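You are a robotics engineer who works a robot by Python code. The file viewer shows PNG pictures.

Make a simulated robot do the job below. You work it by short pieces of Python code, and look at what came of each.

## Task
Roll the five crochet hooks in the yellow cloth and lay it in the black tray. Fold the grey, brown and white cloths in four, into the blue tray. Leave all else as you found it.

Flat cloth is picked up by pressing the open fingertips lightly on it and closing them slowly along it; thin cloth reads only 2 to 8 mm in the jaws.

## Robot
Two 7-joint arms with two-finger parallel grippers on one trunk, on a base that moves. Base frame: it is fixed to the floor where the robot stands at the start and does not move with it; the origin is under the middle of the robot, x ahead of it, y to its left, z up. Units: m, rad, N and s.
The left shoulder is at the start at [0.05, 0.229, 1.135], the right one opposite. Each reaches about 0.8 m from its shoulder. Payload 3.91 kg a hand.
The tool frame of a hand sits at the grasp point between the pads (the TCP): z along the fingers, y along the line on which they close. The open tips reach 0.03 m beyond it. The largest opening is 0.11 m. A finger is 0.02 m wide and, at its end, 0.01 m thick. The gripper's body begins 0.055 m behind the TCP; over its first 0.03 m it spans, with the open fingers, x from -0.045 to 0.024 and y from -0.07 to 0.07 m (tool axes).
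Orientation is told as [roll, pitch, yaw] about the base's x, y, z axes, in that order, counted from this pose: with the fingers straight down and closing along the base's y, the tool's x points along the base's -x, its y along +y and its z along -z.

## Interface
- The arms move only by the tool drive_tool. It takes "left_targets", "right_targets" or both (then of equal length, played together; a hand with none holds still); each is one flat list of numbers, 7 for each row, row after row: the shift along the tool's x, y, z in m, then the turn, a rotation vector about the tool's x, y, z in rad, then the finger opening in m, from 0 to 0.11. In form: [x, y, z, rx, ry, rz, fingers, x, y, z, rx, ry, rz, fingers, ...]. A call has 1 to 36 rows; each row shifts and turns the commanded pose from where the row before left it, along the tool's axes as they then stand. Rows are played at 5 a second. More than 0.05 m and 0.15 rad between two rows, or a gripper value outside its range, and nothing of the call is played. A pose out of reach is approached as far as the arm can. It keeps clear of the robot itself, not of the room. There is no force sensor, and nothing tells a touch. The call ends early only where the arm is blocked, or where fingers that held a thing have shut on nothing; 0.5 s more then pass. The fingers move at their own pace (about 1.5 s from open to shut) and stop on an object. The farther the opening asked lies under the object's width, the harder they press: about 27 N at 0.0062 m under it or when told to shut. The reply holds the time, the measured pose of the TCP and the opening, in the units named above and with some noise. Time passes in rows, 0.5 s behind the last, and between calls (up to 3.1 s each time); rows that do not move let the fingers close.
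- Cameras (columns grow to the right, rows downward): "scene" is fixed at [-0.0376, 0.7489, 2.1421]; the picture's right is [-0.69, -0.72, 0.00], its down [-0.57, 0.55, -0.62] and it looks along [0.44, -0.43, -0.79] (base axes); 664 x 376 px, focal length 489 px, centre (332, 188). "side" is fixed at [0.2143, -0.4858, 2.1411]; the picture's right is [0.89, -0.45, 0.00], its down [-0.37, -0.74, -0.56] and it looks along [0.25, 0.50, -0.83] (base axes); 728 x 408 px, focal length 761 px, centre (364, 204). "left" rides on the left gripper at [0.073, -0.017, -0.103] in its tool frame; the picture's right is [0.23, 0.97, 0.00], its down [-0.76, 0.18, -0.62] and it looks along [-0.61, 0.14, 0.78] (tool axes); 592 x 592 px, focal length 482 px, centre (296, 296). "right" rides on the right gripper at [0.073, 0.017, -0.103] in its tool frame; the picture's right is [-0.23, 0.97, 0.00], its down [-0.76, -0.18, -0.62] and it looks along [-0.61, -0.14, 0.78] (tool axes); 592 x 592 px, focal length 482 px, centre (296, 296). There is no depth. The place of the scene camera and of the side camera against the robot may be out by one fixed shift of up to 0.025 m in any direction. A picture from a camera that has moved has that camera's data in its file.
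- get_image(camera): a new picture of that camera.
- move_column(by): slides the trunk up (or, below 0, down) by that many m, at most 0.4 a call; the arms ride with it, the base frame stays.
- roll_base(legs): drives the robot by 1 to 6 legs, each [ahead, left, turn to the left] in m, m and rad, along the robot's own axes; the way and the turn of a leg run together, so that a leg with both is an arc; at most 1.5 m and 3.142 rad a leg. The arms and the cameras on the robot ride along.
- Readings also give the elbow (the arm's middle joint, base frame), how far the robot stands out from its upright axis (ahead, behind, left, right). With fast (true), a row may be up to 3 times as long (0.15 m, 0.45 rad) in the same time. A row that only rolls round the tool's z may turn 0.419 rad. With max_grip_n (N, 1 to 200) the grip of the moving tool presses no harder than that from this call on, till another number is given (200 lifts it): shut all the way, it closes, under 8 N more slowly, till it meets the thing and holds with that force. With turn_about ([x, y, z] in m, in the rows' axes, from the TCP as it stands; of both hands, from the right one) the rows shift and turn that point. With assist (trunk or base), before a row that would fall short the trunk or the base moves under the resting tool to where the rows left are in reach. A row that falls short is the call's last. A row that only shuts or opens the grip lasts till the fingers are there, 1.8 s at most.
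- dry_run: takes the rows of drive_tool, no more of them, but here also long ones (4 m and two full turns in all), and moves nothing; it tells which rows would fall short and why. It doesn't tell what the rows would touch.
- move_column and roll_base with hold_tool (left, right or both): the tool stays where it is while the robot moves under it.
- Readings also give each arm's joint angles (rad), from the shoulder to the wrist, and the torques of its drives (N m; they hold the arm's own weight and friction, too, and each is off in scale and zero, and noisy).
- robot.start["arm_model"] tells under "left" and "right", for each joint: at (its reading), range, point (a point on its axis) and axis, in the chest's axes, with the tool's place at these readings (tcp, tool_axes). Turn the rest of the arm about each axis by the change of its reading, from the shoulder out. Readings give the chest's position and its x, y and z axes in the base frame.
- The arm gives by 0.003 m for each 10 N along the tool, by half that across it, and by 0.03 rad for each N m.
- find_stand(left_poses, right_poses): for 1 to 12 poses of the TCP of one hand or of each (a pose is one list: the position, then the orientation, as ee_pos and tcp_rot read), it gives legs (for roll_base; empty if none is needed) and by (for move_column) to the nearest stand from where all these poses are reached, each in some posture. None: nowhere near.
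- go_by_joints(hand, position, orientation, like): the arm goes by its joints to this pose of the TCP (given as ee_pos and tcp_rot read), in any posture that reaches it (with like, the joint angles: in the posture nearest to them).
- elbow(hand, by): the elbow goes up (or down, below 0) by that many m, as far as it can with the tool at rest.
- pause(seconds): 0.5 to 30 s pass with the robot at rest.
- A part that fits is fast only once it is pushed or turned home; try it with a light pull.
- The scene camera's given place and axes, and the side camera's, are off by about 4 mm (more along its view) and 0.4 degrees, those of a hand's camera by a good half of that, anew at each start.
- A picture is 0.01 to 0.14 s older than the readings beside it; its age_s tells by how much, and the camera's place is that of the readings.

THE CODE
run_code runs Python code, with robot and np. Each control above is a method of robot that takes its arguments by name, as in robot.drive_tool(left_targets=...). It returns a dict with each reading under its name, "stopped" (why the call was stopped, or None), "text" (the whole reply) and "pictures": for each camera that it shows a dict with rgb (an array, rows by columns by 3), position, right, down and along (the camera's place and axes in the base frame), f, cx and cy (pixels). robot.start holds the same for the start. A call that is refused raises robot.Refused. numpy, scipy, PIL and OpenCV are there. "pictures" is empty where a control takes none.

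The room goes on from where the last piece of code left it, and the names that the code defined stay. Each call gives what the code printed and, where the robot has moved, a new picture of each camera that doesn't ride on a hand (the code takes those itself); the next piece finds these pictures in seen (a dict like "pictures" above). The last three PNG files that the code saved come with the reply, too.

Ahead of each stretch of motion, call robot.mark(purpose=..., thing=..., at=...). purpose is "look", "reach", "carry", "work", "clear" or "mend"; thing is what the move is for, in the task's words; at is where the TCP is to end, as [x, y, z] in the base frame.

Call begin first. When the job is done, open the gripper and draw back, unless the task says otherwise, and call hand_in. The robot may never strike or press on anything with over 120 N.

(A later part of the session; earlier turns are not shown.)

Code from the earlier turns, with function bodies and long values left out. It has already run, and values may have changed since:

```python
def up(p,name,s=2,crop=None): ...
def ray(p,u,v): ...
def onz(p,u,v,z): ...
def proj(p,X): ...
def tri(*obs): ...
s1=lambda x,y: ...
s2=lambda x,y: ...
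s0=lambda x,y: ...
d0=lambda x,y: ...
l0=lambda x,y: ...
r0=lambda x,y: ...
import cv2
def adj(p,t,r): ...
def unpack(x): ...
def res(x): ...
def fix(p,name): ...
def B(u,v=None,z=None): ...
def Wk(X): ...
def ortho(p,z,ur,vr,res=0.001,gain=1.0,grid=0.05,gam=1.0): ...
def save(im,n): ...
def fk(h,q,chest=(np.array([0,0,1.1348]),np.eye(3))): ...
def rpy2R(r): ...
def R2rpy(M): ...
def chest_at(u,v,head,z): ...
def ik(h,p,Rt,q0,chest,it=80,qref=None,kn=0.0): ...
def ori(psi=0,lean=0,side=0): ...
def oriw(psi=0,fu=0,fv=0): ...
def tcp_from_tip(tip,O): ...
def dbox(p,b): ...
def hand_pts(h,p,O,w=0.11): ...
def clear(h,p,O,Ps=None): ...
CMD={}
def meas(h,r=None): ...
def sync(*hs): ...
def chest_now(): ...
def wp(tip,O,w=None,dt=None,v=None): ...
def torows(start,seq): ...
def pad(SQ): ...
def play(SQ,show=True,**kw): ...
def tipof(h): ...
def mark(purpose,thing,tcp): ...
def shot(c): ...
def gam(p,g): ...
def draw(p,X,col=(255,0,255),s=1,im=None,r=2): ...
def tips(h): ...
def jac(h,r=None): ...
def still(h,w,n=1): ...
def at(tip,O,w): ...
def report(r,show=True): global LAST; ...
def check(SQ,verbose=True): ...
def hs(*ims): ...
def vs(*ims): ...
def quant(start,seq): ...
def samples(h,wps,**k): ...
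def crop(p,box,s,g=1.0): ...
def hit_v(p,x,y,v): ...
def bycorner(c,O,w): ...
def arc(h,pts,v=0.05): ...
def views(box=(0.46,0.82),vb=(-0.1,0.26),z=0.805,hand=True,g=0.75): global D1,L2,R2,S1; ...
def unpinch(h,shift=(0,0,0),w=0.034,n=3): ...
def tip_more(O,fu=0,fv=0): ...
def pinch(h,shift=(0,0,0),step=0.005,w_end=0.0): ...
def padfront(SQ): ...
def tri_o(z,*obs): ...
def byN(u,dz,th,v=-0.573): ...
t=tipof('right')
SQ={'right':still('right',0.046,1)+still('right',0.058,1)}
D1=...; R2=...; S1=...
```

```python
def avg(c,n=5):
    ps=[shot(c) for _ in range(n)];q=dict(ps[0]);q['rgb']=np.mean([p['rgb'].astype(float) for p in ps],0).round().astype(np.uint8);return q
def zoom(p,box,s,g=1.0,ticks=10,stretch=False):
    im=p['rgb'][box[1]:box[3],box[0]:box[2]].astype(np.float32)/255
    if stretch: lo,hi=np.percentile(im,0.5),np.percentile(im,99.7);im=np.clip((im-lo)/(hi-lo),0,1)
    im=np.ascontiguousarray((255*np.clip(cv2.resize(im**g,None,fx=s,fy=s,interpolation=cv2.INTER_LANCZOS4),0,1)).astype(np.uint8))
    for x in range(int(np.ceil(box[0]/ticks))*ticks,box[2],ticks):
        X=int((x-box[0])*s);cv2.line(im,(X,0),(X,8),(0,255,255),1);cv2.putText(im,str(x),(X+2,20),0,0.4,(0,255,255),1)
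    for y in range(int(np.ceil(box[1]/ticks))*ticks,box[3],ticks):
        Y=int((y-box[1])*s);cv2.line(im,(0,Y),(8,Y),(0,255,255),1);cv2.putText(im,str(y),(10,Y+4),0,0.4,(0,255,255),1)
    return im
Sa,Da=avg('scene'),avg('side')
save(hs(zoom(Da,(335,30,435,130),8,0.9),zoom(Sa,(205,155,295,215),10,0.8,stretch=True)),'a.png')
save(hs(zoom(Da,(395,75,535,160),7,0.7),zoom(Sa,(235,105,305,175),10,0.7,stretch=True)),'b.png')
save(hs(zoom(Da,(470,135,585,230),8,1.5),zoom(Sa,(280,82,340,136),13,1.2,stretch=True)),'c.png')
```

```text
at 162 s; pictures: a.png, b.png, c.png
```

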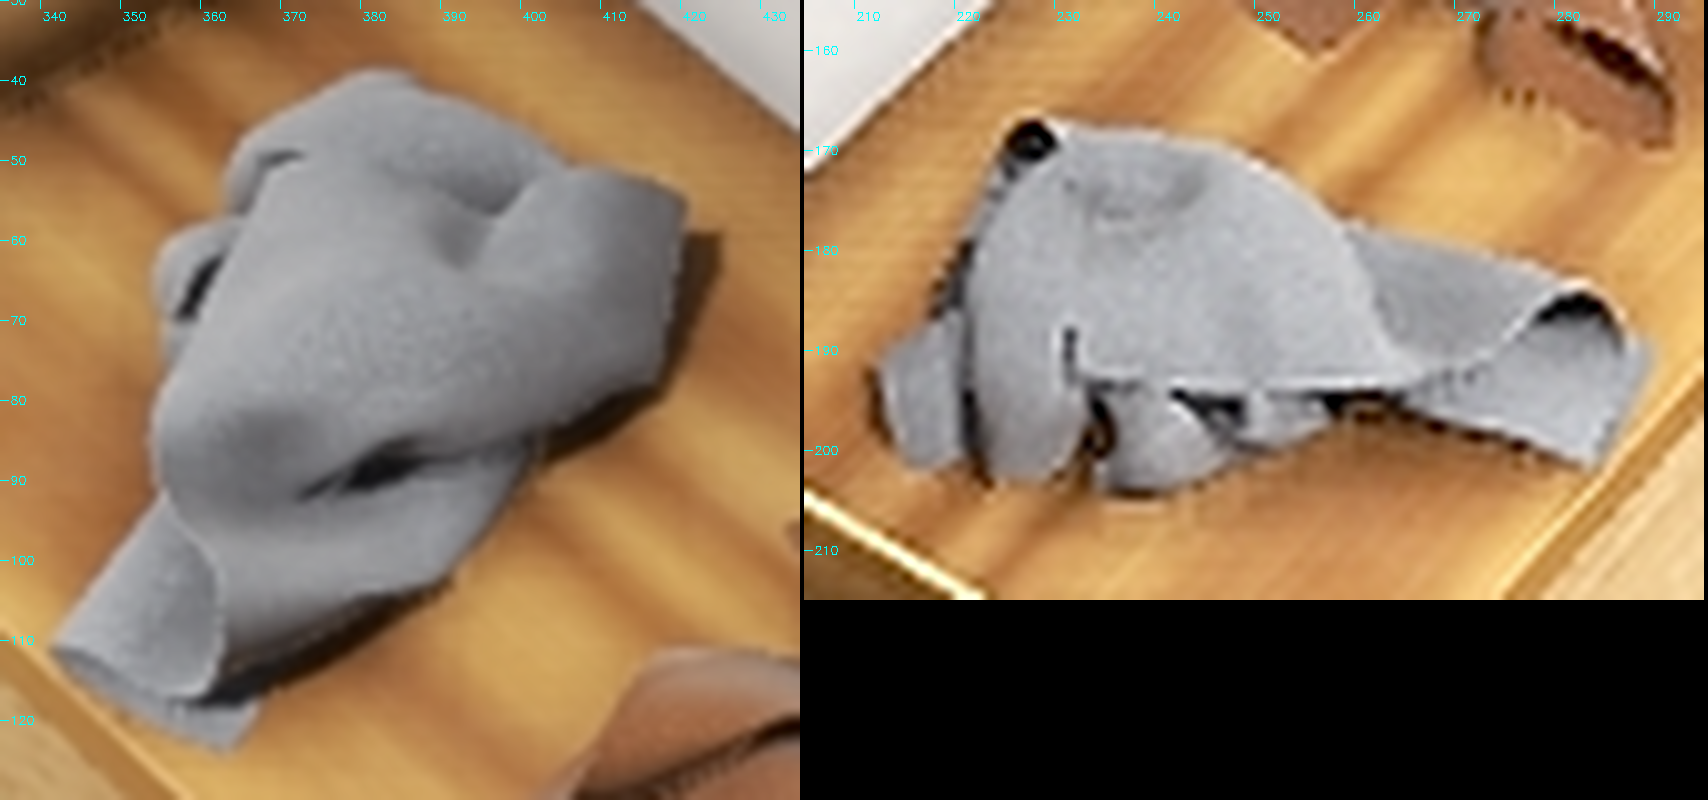

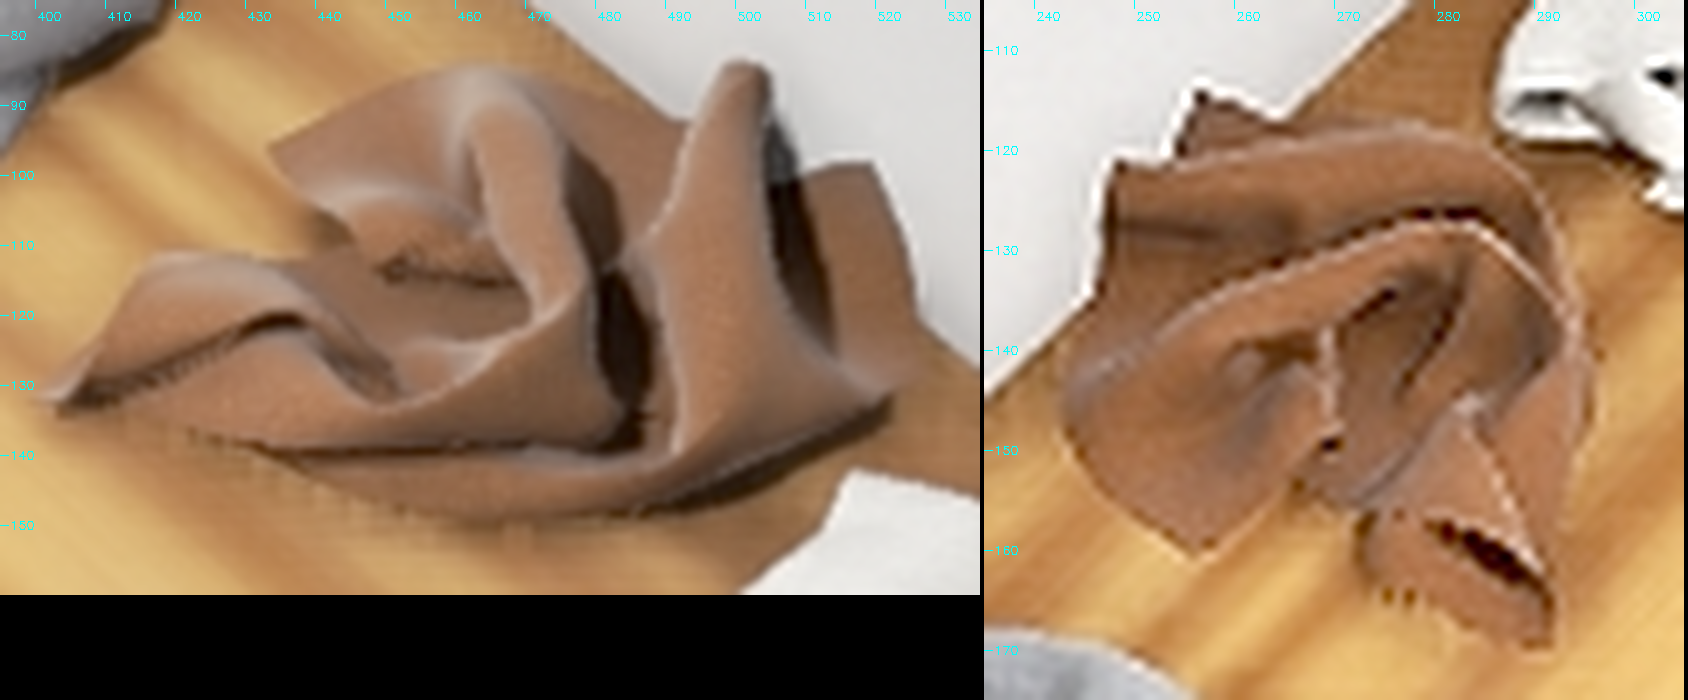

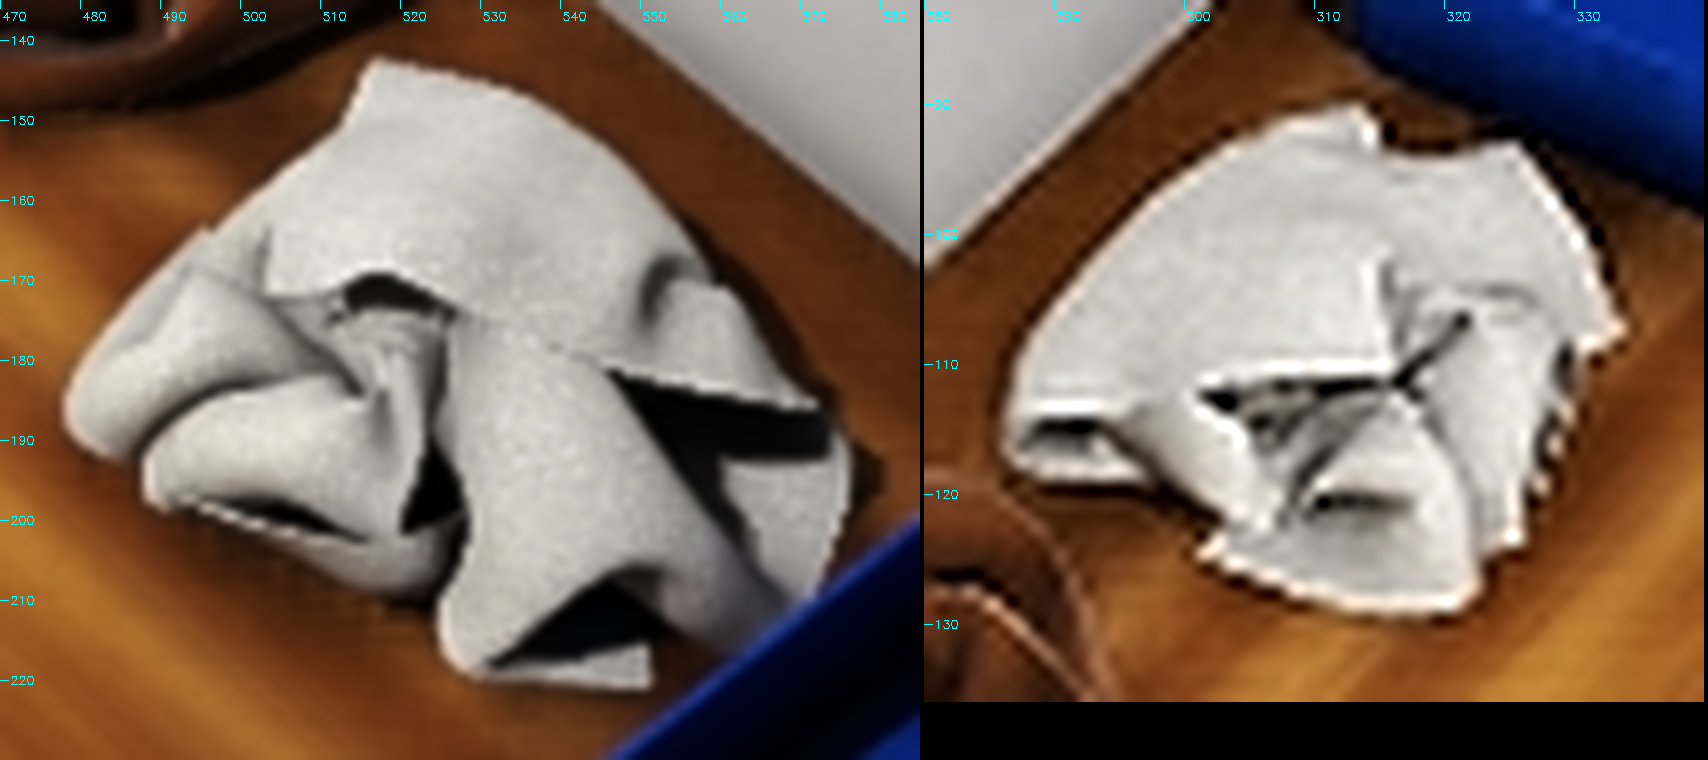

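```python
print(Wk(tri((Da,341.5,111),(Sa,284,201.5))[0]),Wk(tri((Da,364,123.5),(Sa,289.5,190))[0]),Wk(tri((Da,361,112),(Sa,281,184.5))[0]))
SQ={'left':samples('left',[wp((0.56,0.04,1.05),oriw(-95,22),0.04),wp((0.585,-0.01,1.19),oriw(-105,24),0.04),wp((0.64,-0.035,1.225),oriw(-118,12),0.04)],v=0.17),
    'right':samples('right',[wp((0.52,-0.36,1.06),ori(90,40),0.04)])}
if check(SQ):
    mark('reach','grey cloth',(0.668,0.185,1.2));play(SQ)
    r=robot.roll_base(legs=[[0,0.222,0]]);LAST=r;sync();report(r)
    L2=shot('left');save(hs(gam(L2,1)['rgb'],ortho(L2,1.131,(0.6,0.85),(0.08,0.33),0.0004,grid=0.02)),'a.png')
```

```text
[0.65641066 0.19361572 1.1325    ] [0.67189536 0.15116193 1.125     ] [0.6816383  0.16324063 1.1459    ]
left 15 rows; step [0.032 0.112] ikerr 0.0002 clear ('shelf', 0.053, 4) q [ 2.09  0.41 -1.33  1.31  1.77 -1.99 -1.08]
right 15 rows; step [0.015 0.113] ikerr 0.0002 clear ('shelf', 0.065, 12) q [ 1.57  1.33 -1.25  2.05  2.23 -1.37 -0.81]
hands apart (0.325, 14) | every row is in reach
t 165.8 stopped: None | chest [ 0.154 -0.153  1.135]
  left tip [ 0.6398 -0.0352  1.2245] err [-0.3 -0.2 -0.5] rot 0.005 w 0.0402 elbow [0.44 0.19 1.31] q [ 2.22  0.43 -1.55  1.32  1.92 -1.86 -1.12] tq [12.6, -0.06, 5.12, -2.49] ('blue', 0.178)
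  right tip [ 0.5201 -0.3604  1.059 ] err [ 0.1 -0.3 -0.9] rot 0.005 w 0.0434 elbow [ 0.29 -0.68  1.14] q [ 1.55  1.33 -1.22  2.05  2.22 -1.38 -0.81] tq [8.34, -0.62, 6.32, -1.63] ('shelf', 0.065)
t 168.2 stopped: None | chest [0.154 0.072 1.135]
  left tip [0.64   0.1909 1.2248] err [0. 0. 0.] rot 0.0 w 0.0402 elbow [0.44 0.41 1.31] q [ 2.22  0.43 -1.55  1.32  1.92 -1.86 -1.11] tq [12.33, -0.61, 4.8, -2.34] ('wood', 0.164)
  right tip [ 0.5212 -0.1346  1.0591] err [0. 0. 0.] rot 0.0 w 0.0434 elbow [ 0.3  -0.45  1.14] q [ 1.55  1.33 -1.22  2.05  2.22 -1.38 -0.81] tq [7.88, -0.74, 6.49, -1.74] ('shelf', 0.064)
at 168 s; pictures: scene, side, a.png
```

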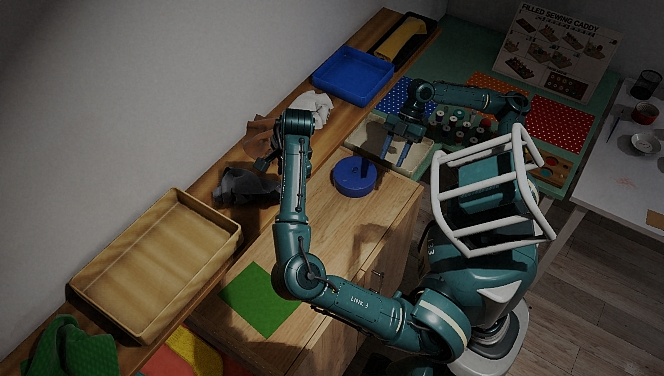

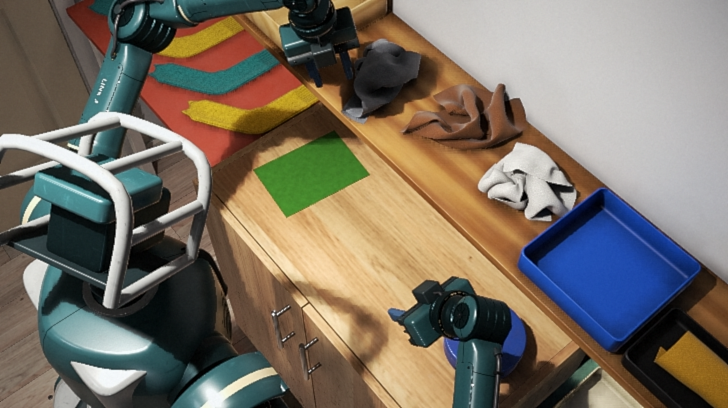

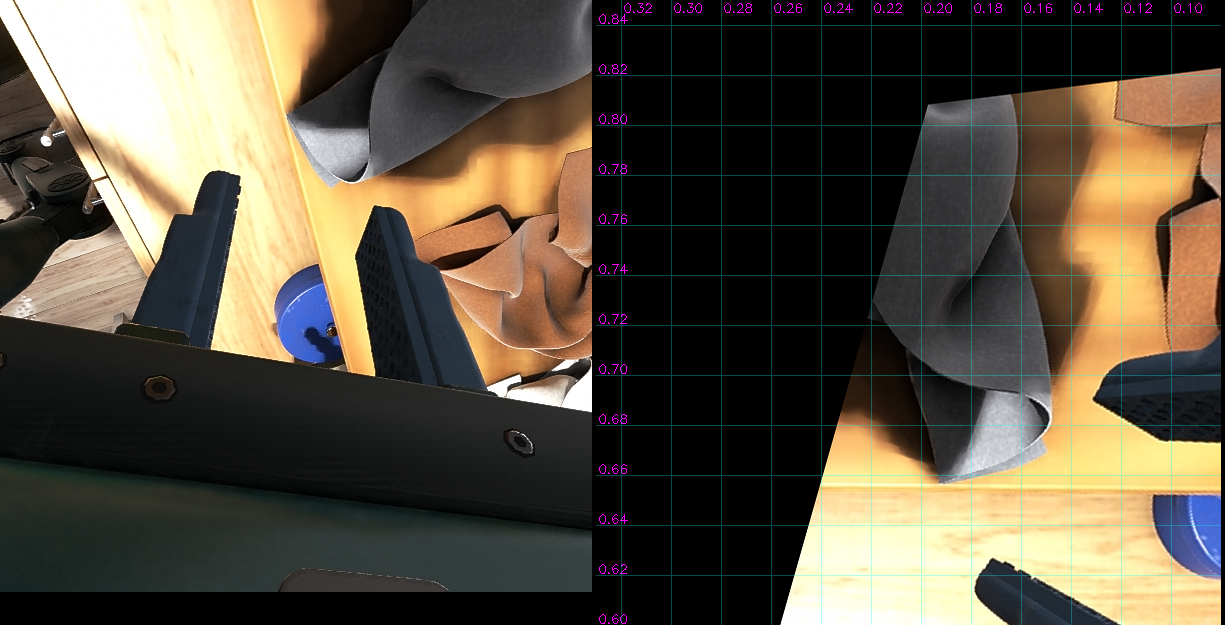

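```python
La=avg('left',4)
save(hs(zoom(La,(275,30,435,200),6,0.7,ticks=20),zoom(Da,(335,90,385,130),16,1.0,stretch=True)),'a.png')
```

```text
at 168 s; pictures: a.png
```

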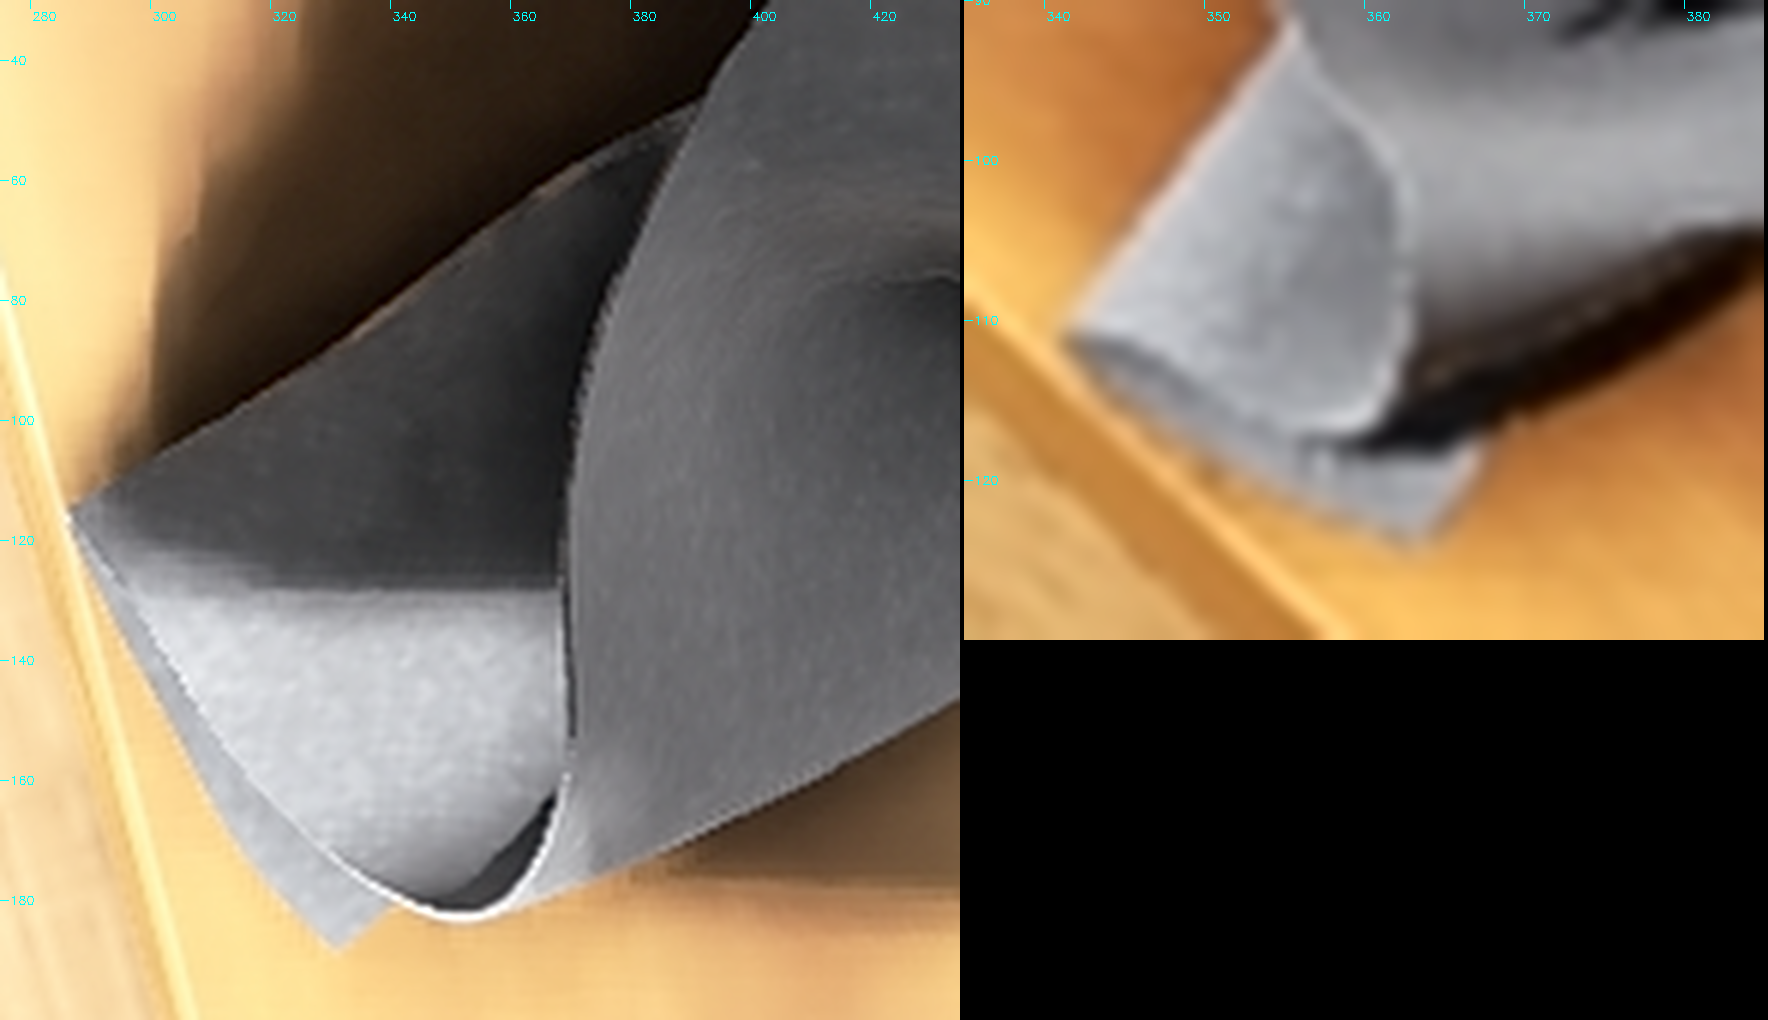

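```python
ZS=1.131
Og=ori(-150)
SQ={'left':samples('left',[wp((0.662,0.186,ZS+0.035),Og,0.04,v=0.08),wp((0.662,0.186,ZS+0.001),Og,0.04,v=0.04)])}
if check(SQ):
    mark('reach','grey cloth',SQ['left'][-1][0]);play(SQ)
    L2=shot('left');save(gam(L2,.7)['rgb'],'b.png')
```

```text
left 12 rows; step [0.012 0.112] ikerr 0.0002 clear ('wood', 0.083, 10) q [ 2.01  0.39 -1.56  1.24  1.9  -1.86 -1.71]
hands apart (0.273, 11) | every row is in reach
t 170.8 stopped: None | chest [0.154 0.071 1.134]
  left tip [0.6617 0.1847 1.1323] err [-0.4 -1.3  0.3] rot 0.005 w 0.0402 elbow [0.46 0.4  1.28] q [ 2.08  0.38 -1.68  1.24  1.99 -1.8  -1.73] tq [13.39, 0.19, 5.06, -2.61] ('wood', 0.084)
  right tip [ 0.5212 -0.1357  1.0593] err [ 0.1 -1.1  0.1] rot 0.002 w 0.0434 elbow [ 0.3  -0.45  1.14] q [ 1.55  1.33 -1.22  2.05  2.22 -1.38 -0.81] tq [7.86, -0.89, 6.31, -1.58] ('shelf', 0.064)
at 171 s; pictures: scene, side, b.png
```

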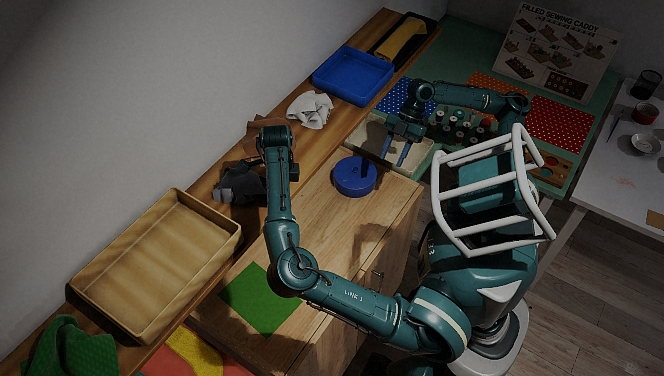

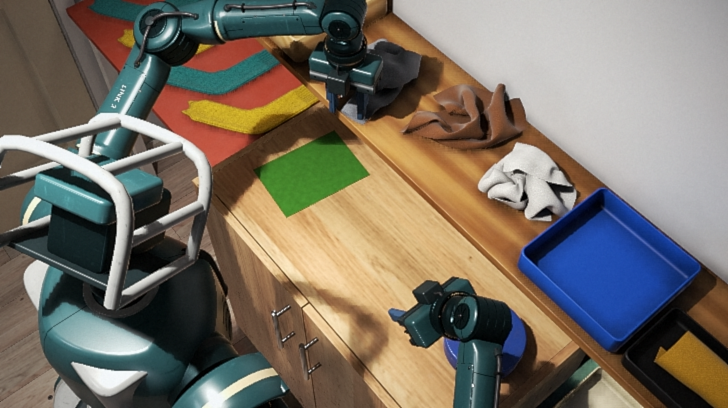

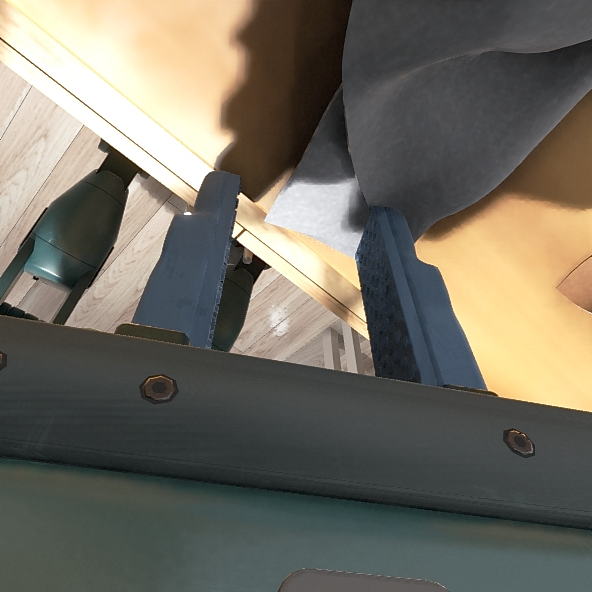

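```python
p,O,w=CMD['left']
s0_=[(p+np.array([0,0,-0.002]),O,w)]
CM=dict(CMD);CMD['left']=s0_[0];s=pinch('left',(0.005,-0.009,0),step=0.007);CMD['left']=CM['left']
mark('reach','grey cloth',s[-1][0]);play({'left':s0_+s})
L2=shot('left');save(gam(L2,.7)['rgb'],'b.png')
```

```text
t 172.9 stopped: None | chest [0.154 0.071 1.134]
  left tip [0.6671 0.176  1.1306] err [ 0.1 -1.   0.6] rot 0.003 w 0.0098 elbow [0.47 0.39 1.27] q [ 2.07  0.35 -1.68  1.2   1.99 -1.8  -1.74] tq [13.42, 0.35, 4.43, -1.62] ('shelf', 0.09)
  right tip [ 0.521  -0.1357  1.0593] err [-0.1 -1.1  0.2] rot 0.0 w 0.0434 elbow [ 0.3  -0.45  1.14] q [ 1.55  1.33 -1.22  2.05  2.22 -1.38 -0.81] tq [7.77, -0.91, 6.47, -1.83] ('shelf', 0.064)
at 173 s; pictures: scene, side, b.png
```

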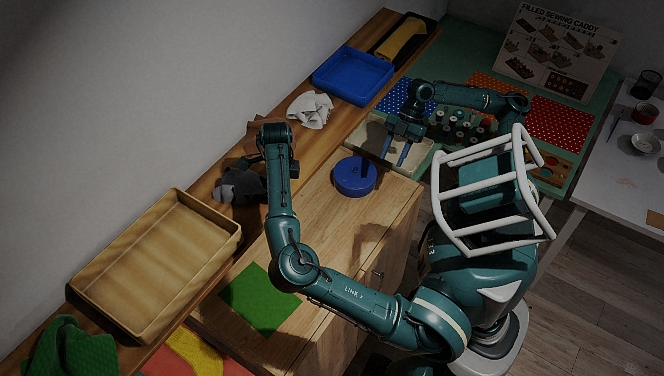

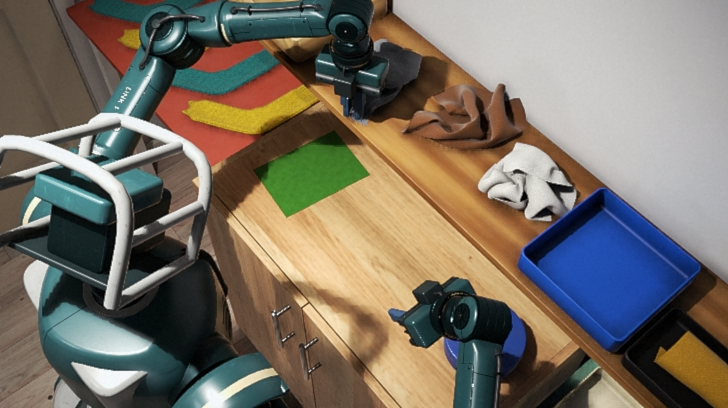

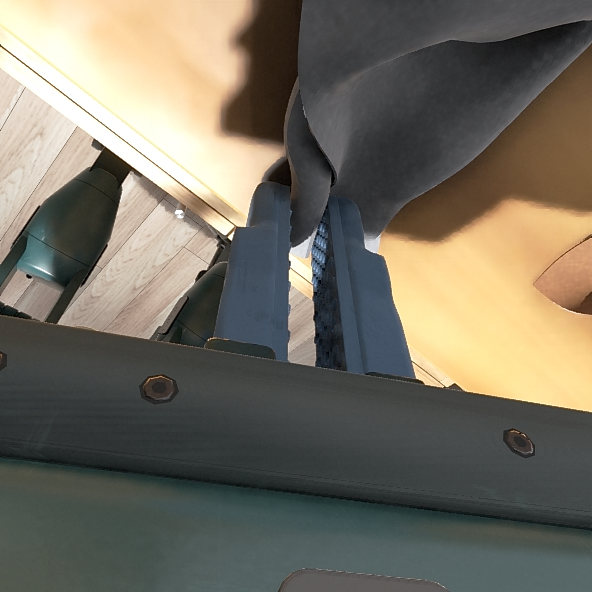

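```python
SQ={'left':samples('left',[wp((0.665,0.19,1.18),oriw(-145,10),v=0.1),wp((0.62,0.20,1.30),oriw(-120,32),v=0.14),wp((0.535,0.19,1.37),oriw(-100,48),v=0.14),wp((0.525,0.14,1.33),oriw(-90,45),v=0.1)])}
def look3(sb=(230,120,420,340),db=(200,40,480,330),hand=None):
    global S1,D1,L2,R2
    S1=avg('scene',3);D1=avg('side',2);L2=shot('left');R2=shot('right')
    save(hs(zoom(S1,sb,4,0.6,20),zoom(D1,db,3,0.8,20)),'a.png')
    if hand: save(hs(gam(L2,.7)['rgb'],gam(R2,.7)['rgb'])[:440],'b.png')
if check(SQ):
    mark('carry','grey cloth',SQ['left'][-1][0]);play(SQ);look3(hand=1)
```

```text
left 17 rows; step [0.027 0.12 ] ikerr 0.0 clear ('wood', 0.09, 0) q [ 2.69  0.47 -1.56  1.76  1.9  -1.67 -0.26]
hands apart (0.268, 0) | every row is in reach
t 176.6 stopped: None | chest [0.154 0.071 1.135]
  left tip [0.5254 0.1391 1.3295] err [ 0.4 -1.  -0.5] rot 0.005 w 0.0086 elbow [0.33 0.42 1.39] q [ 2.7   0.47 -1.57  1.76  1.9  -1.66 -0.26] tq [6.18, -0.22, 3.15, -5.07] ('shelf', 0.321)
  right tip [ 0.5213 -0.1356  1.0592] err [ 0.1 -1.   0.1] rot 0.0 w 0.0434 elbow [ 0.3  -0.45  1.14] q [ 1.55  1.33 -1.22  2.05  2.22 -1.38 -0.81] tq [7.55, -0.5, 6.29, -1.58] ('shelf', 0.064)
at 178 s; pictures: scene, side, a.png, b.png
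```

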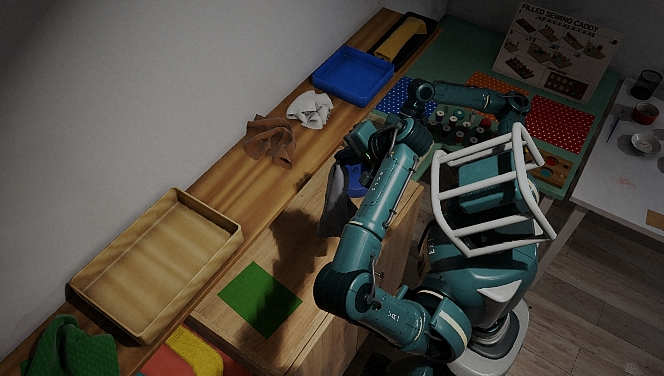

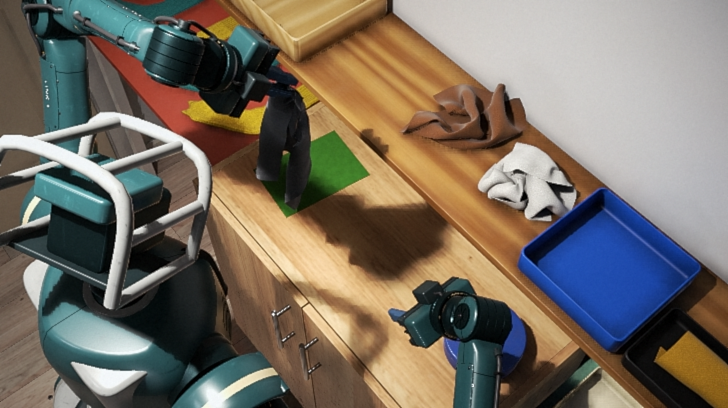

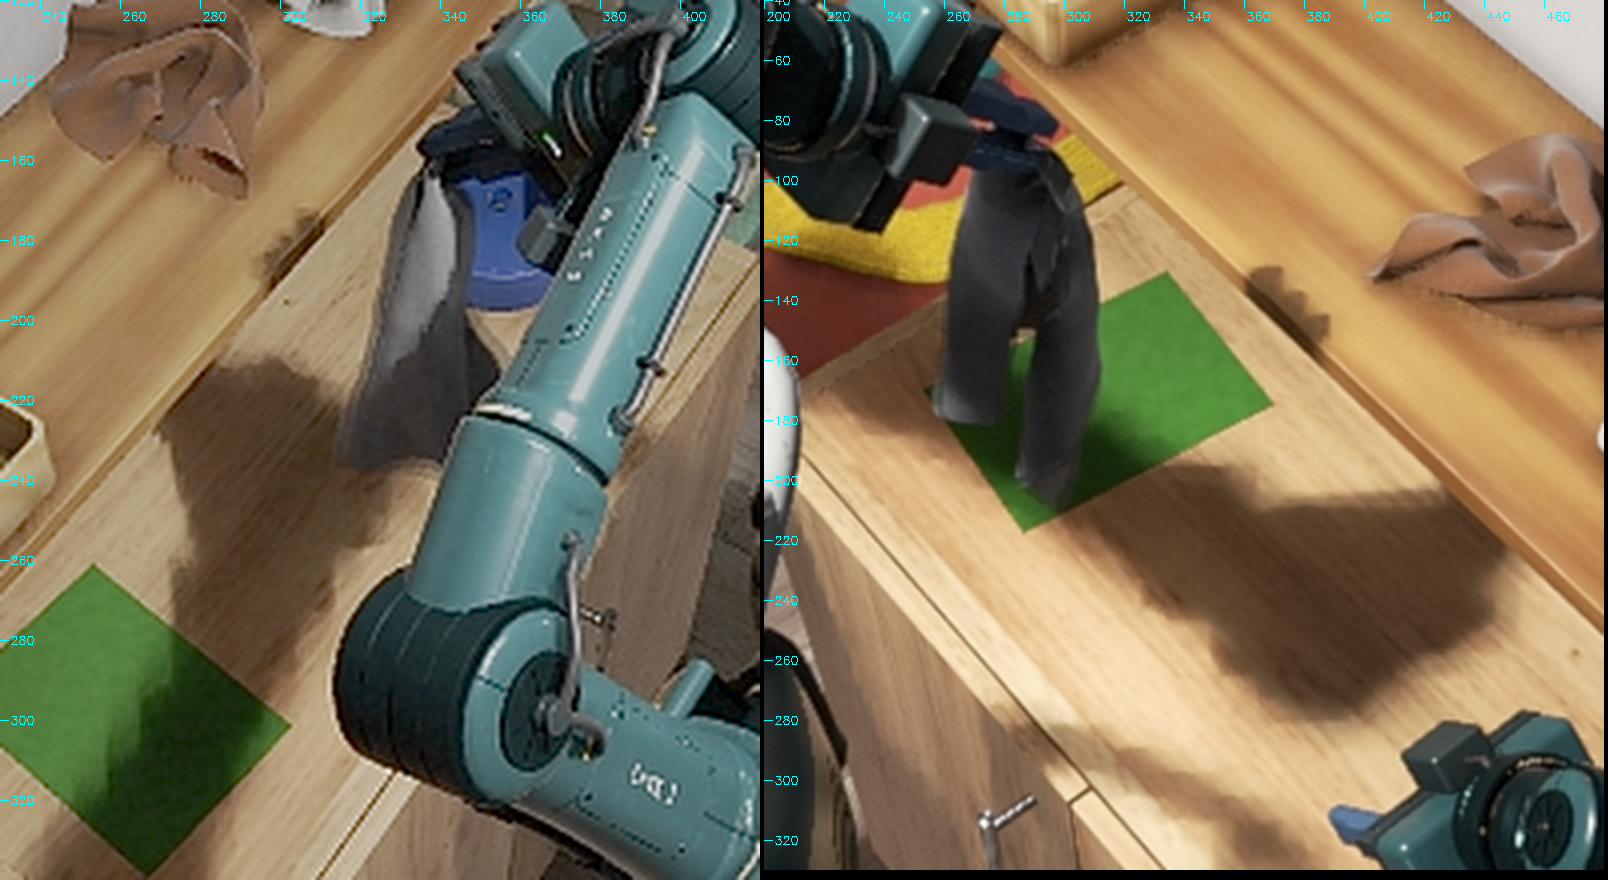

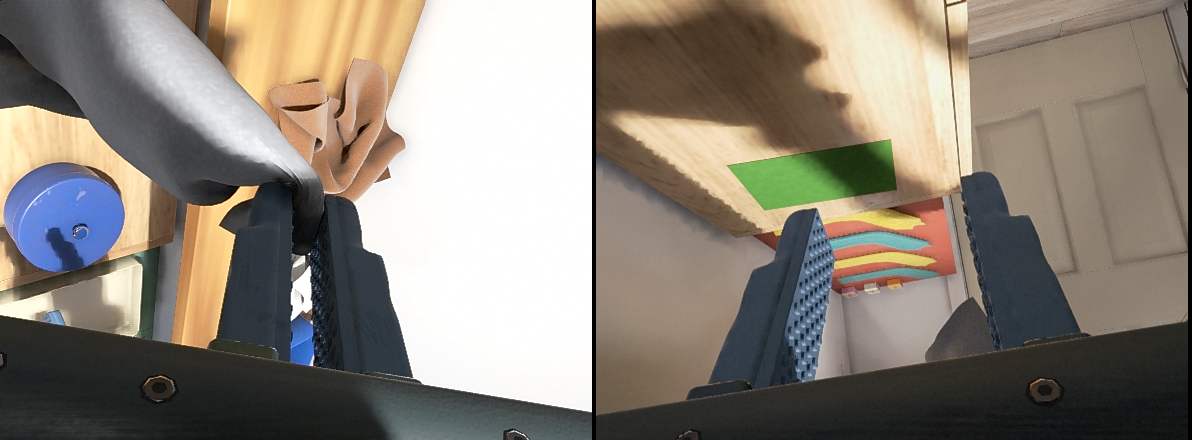

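```python
def T3(*o):
    X,e=tri(*o);return Wk(X).round(4),e
print('lowest',T3((D1,298,210),(R2,376,297)))
for n_,px in dict(a=(257,178),b=(278,181),c=(284,198),d=(291,137)).items():
    o,d=ray(D1,*px);print(n_,[(Wk(o+d*t).round(3),proj(S1,o+d*t).round(0),proj(R2,o+d*t).round(0)) for t in(1.1,1.2,1.3)])
save(hs(zoom(D1,(240,70,330,220),6,0.55,10),zoom(S1,(305,150,375,245),9,0.45,10),zoom(R2,(300,280,420,380),4,0.6,20)),'a.png')
```

```text
lowest (array([0.4996, 0.1258, 1.0411]), [0.0039, 0.0039])
a [(array([0.413, 0.078, 1.265]), array([394., 181.]), array([574., 611.])), (array([0.44 , 0.132, 1.185]), array([370., 212.]), array([483., 468.])), (array([0.467, 0.186, 1.105]), array([348., 240.]), array([421., 373.]))]
b [(array([0.435, 0.058, 1.26 ]), array([390., 173.]), array([545., 619.])), (array([0.464, 0.11 , 1.179]), array([366., 203.]), array([453., 469.])), (array([0.493, 0.162, 1.099]), array([344., 230.]), array([392., 369.]))]
c [(array([0.43 , 0.038, 1.245]), array([396., 172.]), array([561., 605.])), (array([0.458, 0.088, 1.163]), array([373., 202.]), array([462., 448.])), (array([0.486, 0.138, 1.081]), array([351., 228.]), array([397., 346.]))]
d [(array([0.482, 0.086, 1.297]), array([368., 161.]), array([469., 670.])), (array([0.515, 0.14 , 1.22 ]), array([342., 191.]), array([393., 524.])), (array([0.548, 0.195, 1.143]), array([318., 219.]), array([342., 426.]))]
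at 178 s; pictures: a.png
```

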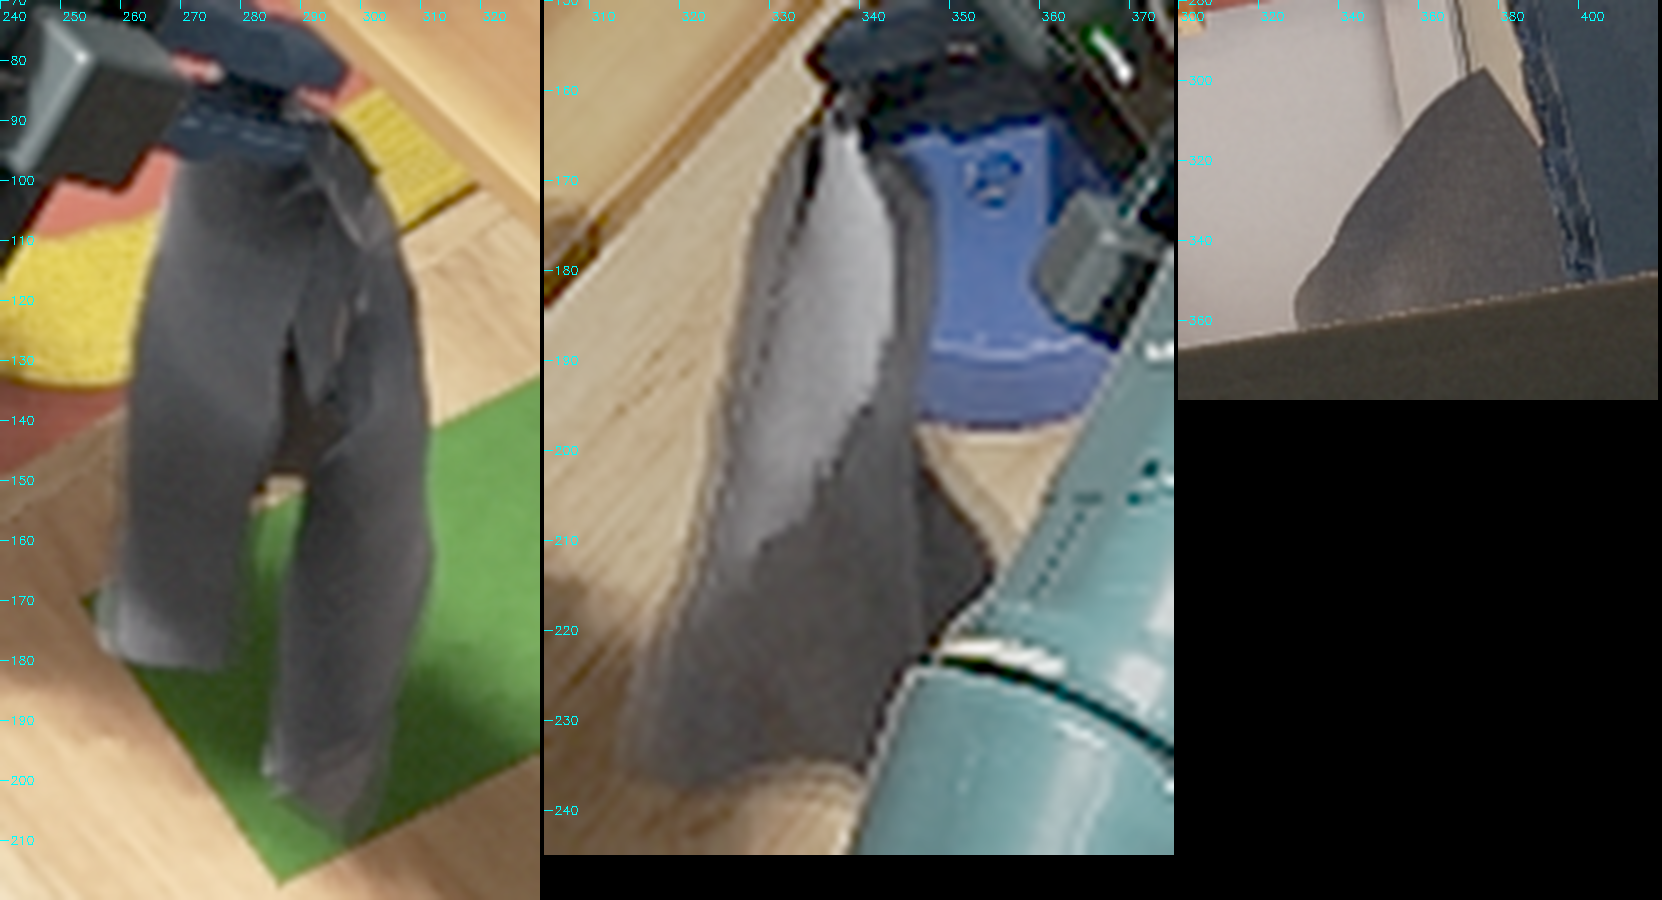

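```python
print(tipof('left').round(3), tipof('right').round(3), CMD['left'][2], CMD['right'][2])
SQ={'left':samples('left',[wp((0.535,0.12,1.19),oriw(-90,25),v=0.1)],smooth=0.6)}
if check(SQ):
    mark('carry','grey cloth',SQ['left'][-1][0]);play(SQ);look3(db=(220,90,440,330))
    R2=avg('right',3)
    save(zoom(R2,(230,120,440,390),4,0.55,20),'b.png')
```

```text
[0.525 0.14  1.33 ] [ 0.521 -0.135  1.059] 0.0 0.043272727272727275
left 10 rows; step [0.02 0.05] ikerr 0.0001 clear ('shelf', 0.194, 9) q [ 2.47  0.44 -1.66  1.88  2.   -1.55 -0.15]
hands apart (0.245, 9) | every row is in reach
t 180.6 stopped: None | chest [0.154 0.071 1.135]
  left tip [0.5352 0.1189 1.19  ] err [ 0.3 -1.   0. ] rot 0.003 w 0.009 elbow [0.39 0.41 1.36] q [ 2.47  0.44 -1.66  1.88  2.   -1.55 -0.15] tq [8.47, 0.39, 4.23, -4.26] ('shelf', 0.194)
  right tip [ 0.5214 -0.1356  1.0592] err [ 0.2 -1.   0.1] rot 0.0 w 0.0434 elbow [ 0.3  -0.45  1.14] q [ 1.55  1.33 -1.22  2.05  2.22 -1.38 -0.81] tq [7.37, -0.31, 6.37, -1.55] ('shelf', 0.064)
at 181 s; pictures: scene, side, a.png, b.png
```

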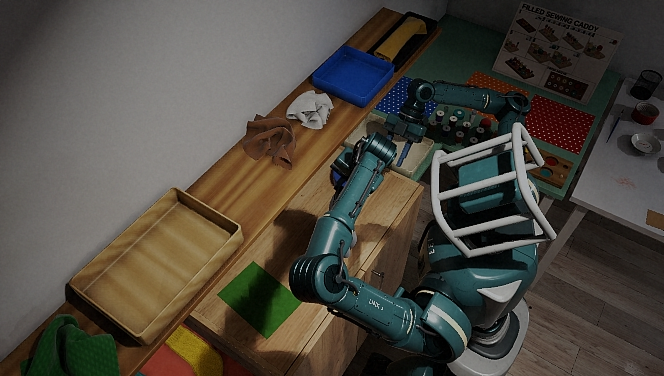

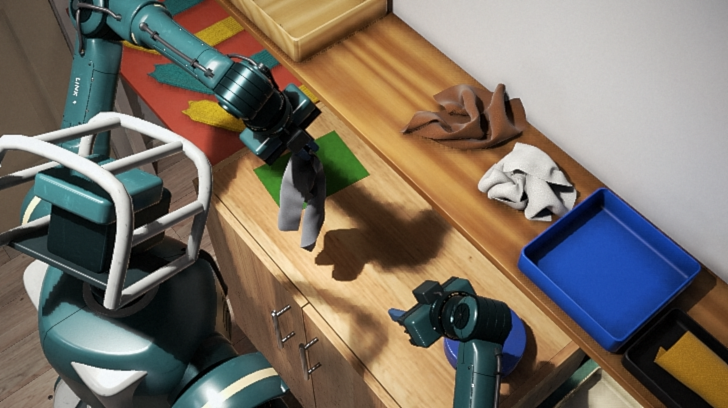

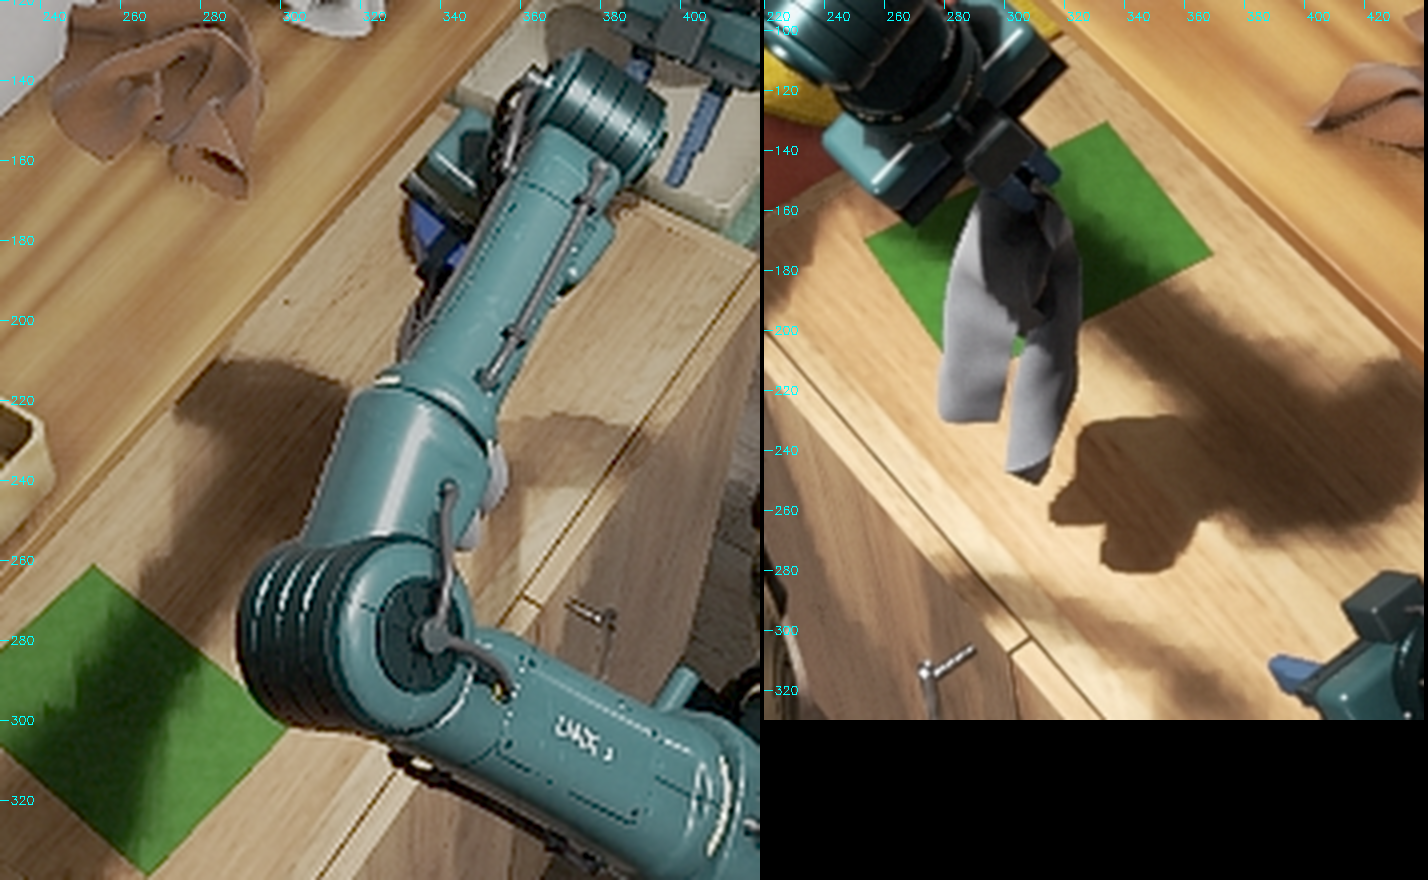

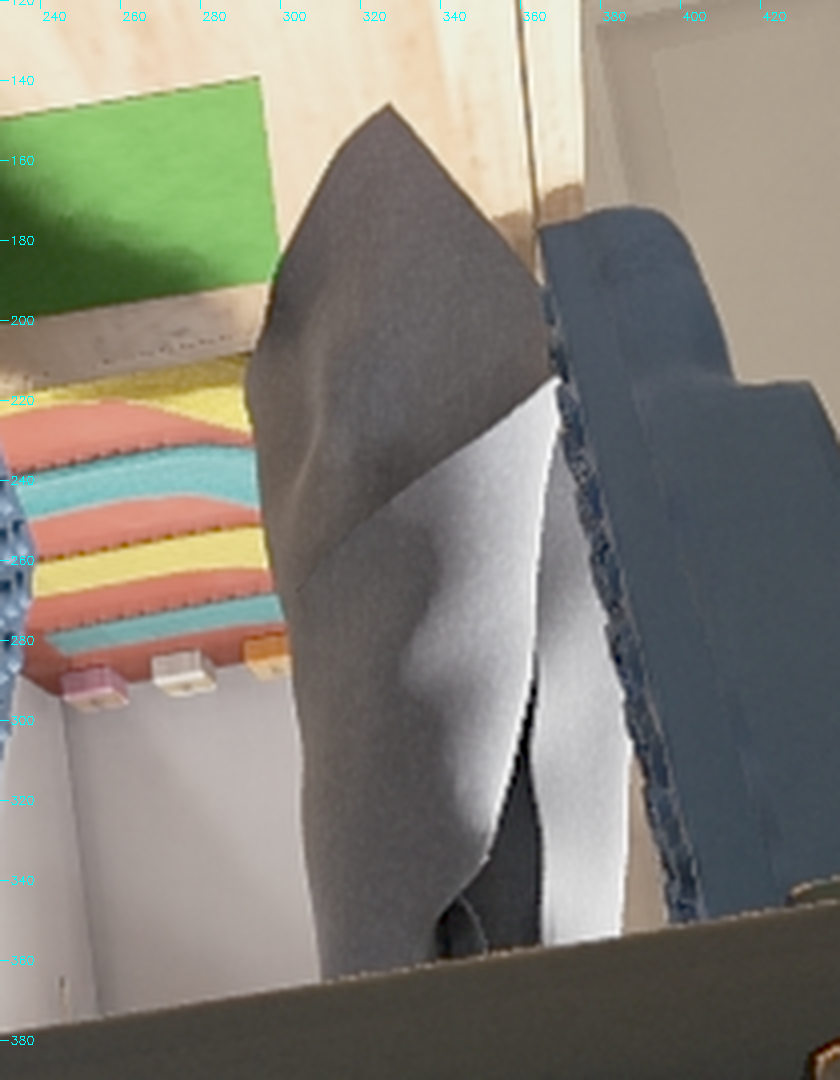

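```python
print('corner',T3((R2,369,214),(D1,300,247)))
print('lowest',T3((R2,327,146),(D1,311,251)))
D1=avg('side',4)
def epi(p,x,y,q,ts):
    o,d=ray(p,x,y);return [(Wk(o+d*t).round(3),proj(q,o+d*t).round(1)) for t in ts]
im=zoom(D1,(270,150,340,260),9,0.7,10)
for (x,y),c in(((369,214),(255,0,0)),((304,268),(0,255,0)),((352,334),(0,128,255)),((327,146),(255,0,255)),((336,240),(255,255,0)),((363,280),(0,255,255))):
    E=epi(R2,x,y,D1,np.arange(0.26,0.48,0.02))
    for i,(X,q) in enumerate(E): cv2.circle(im,(int((q[0]-270)*9),int((q[1]-150)*9)),3 if i%5 else 5,c,1)
    print((x,y),E[0][0],E[5][0],E[10][0])
save(hs(im,zoom(D1,(270,150,340,260),9,0.7,10)),'a.png')
print(Wk(R2['position']))
```

```text
corner (array([0.4863, 0.1014, 0.9736]), [0.0039, 0.0039])
lowest (array([0.5152, 0.1186, 0.8988]), [0.0011, 0.0011])
(369, 214) [ 0.495 -0.033  1.025] [0.491 0.061 0.99 ] [0.488 0.154 0.956]
(304, 268) [ 0.534 -0.028  1.046] [0.546 0.068 1.019] [0.557 0.164 0.993]
(352, 334) [ 0.515 -0.019  1.084] [0.519 0.081 1.072] [0.523 0.18  1.06 ]
(327, 146) [ 0.51  -0.049  0.99 ] [0.512 0.039 0.942] [0.514 0.126 0.894]
(336, 240) [ 0.515 -0.03   1.035] [0.518 0.065 1.004] [0.522 0.16  0.972]
(363, 280) [ 0.504 -0.023  1.057] [0.504 0.074 1.035] [0.504 0.172 1.013]
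[ 0.50484127 -0.27653069  1.1155    ]
at 181 s; pictures: a.png
```

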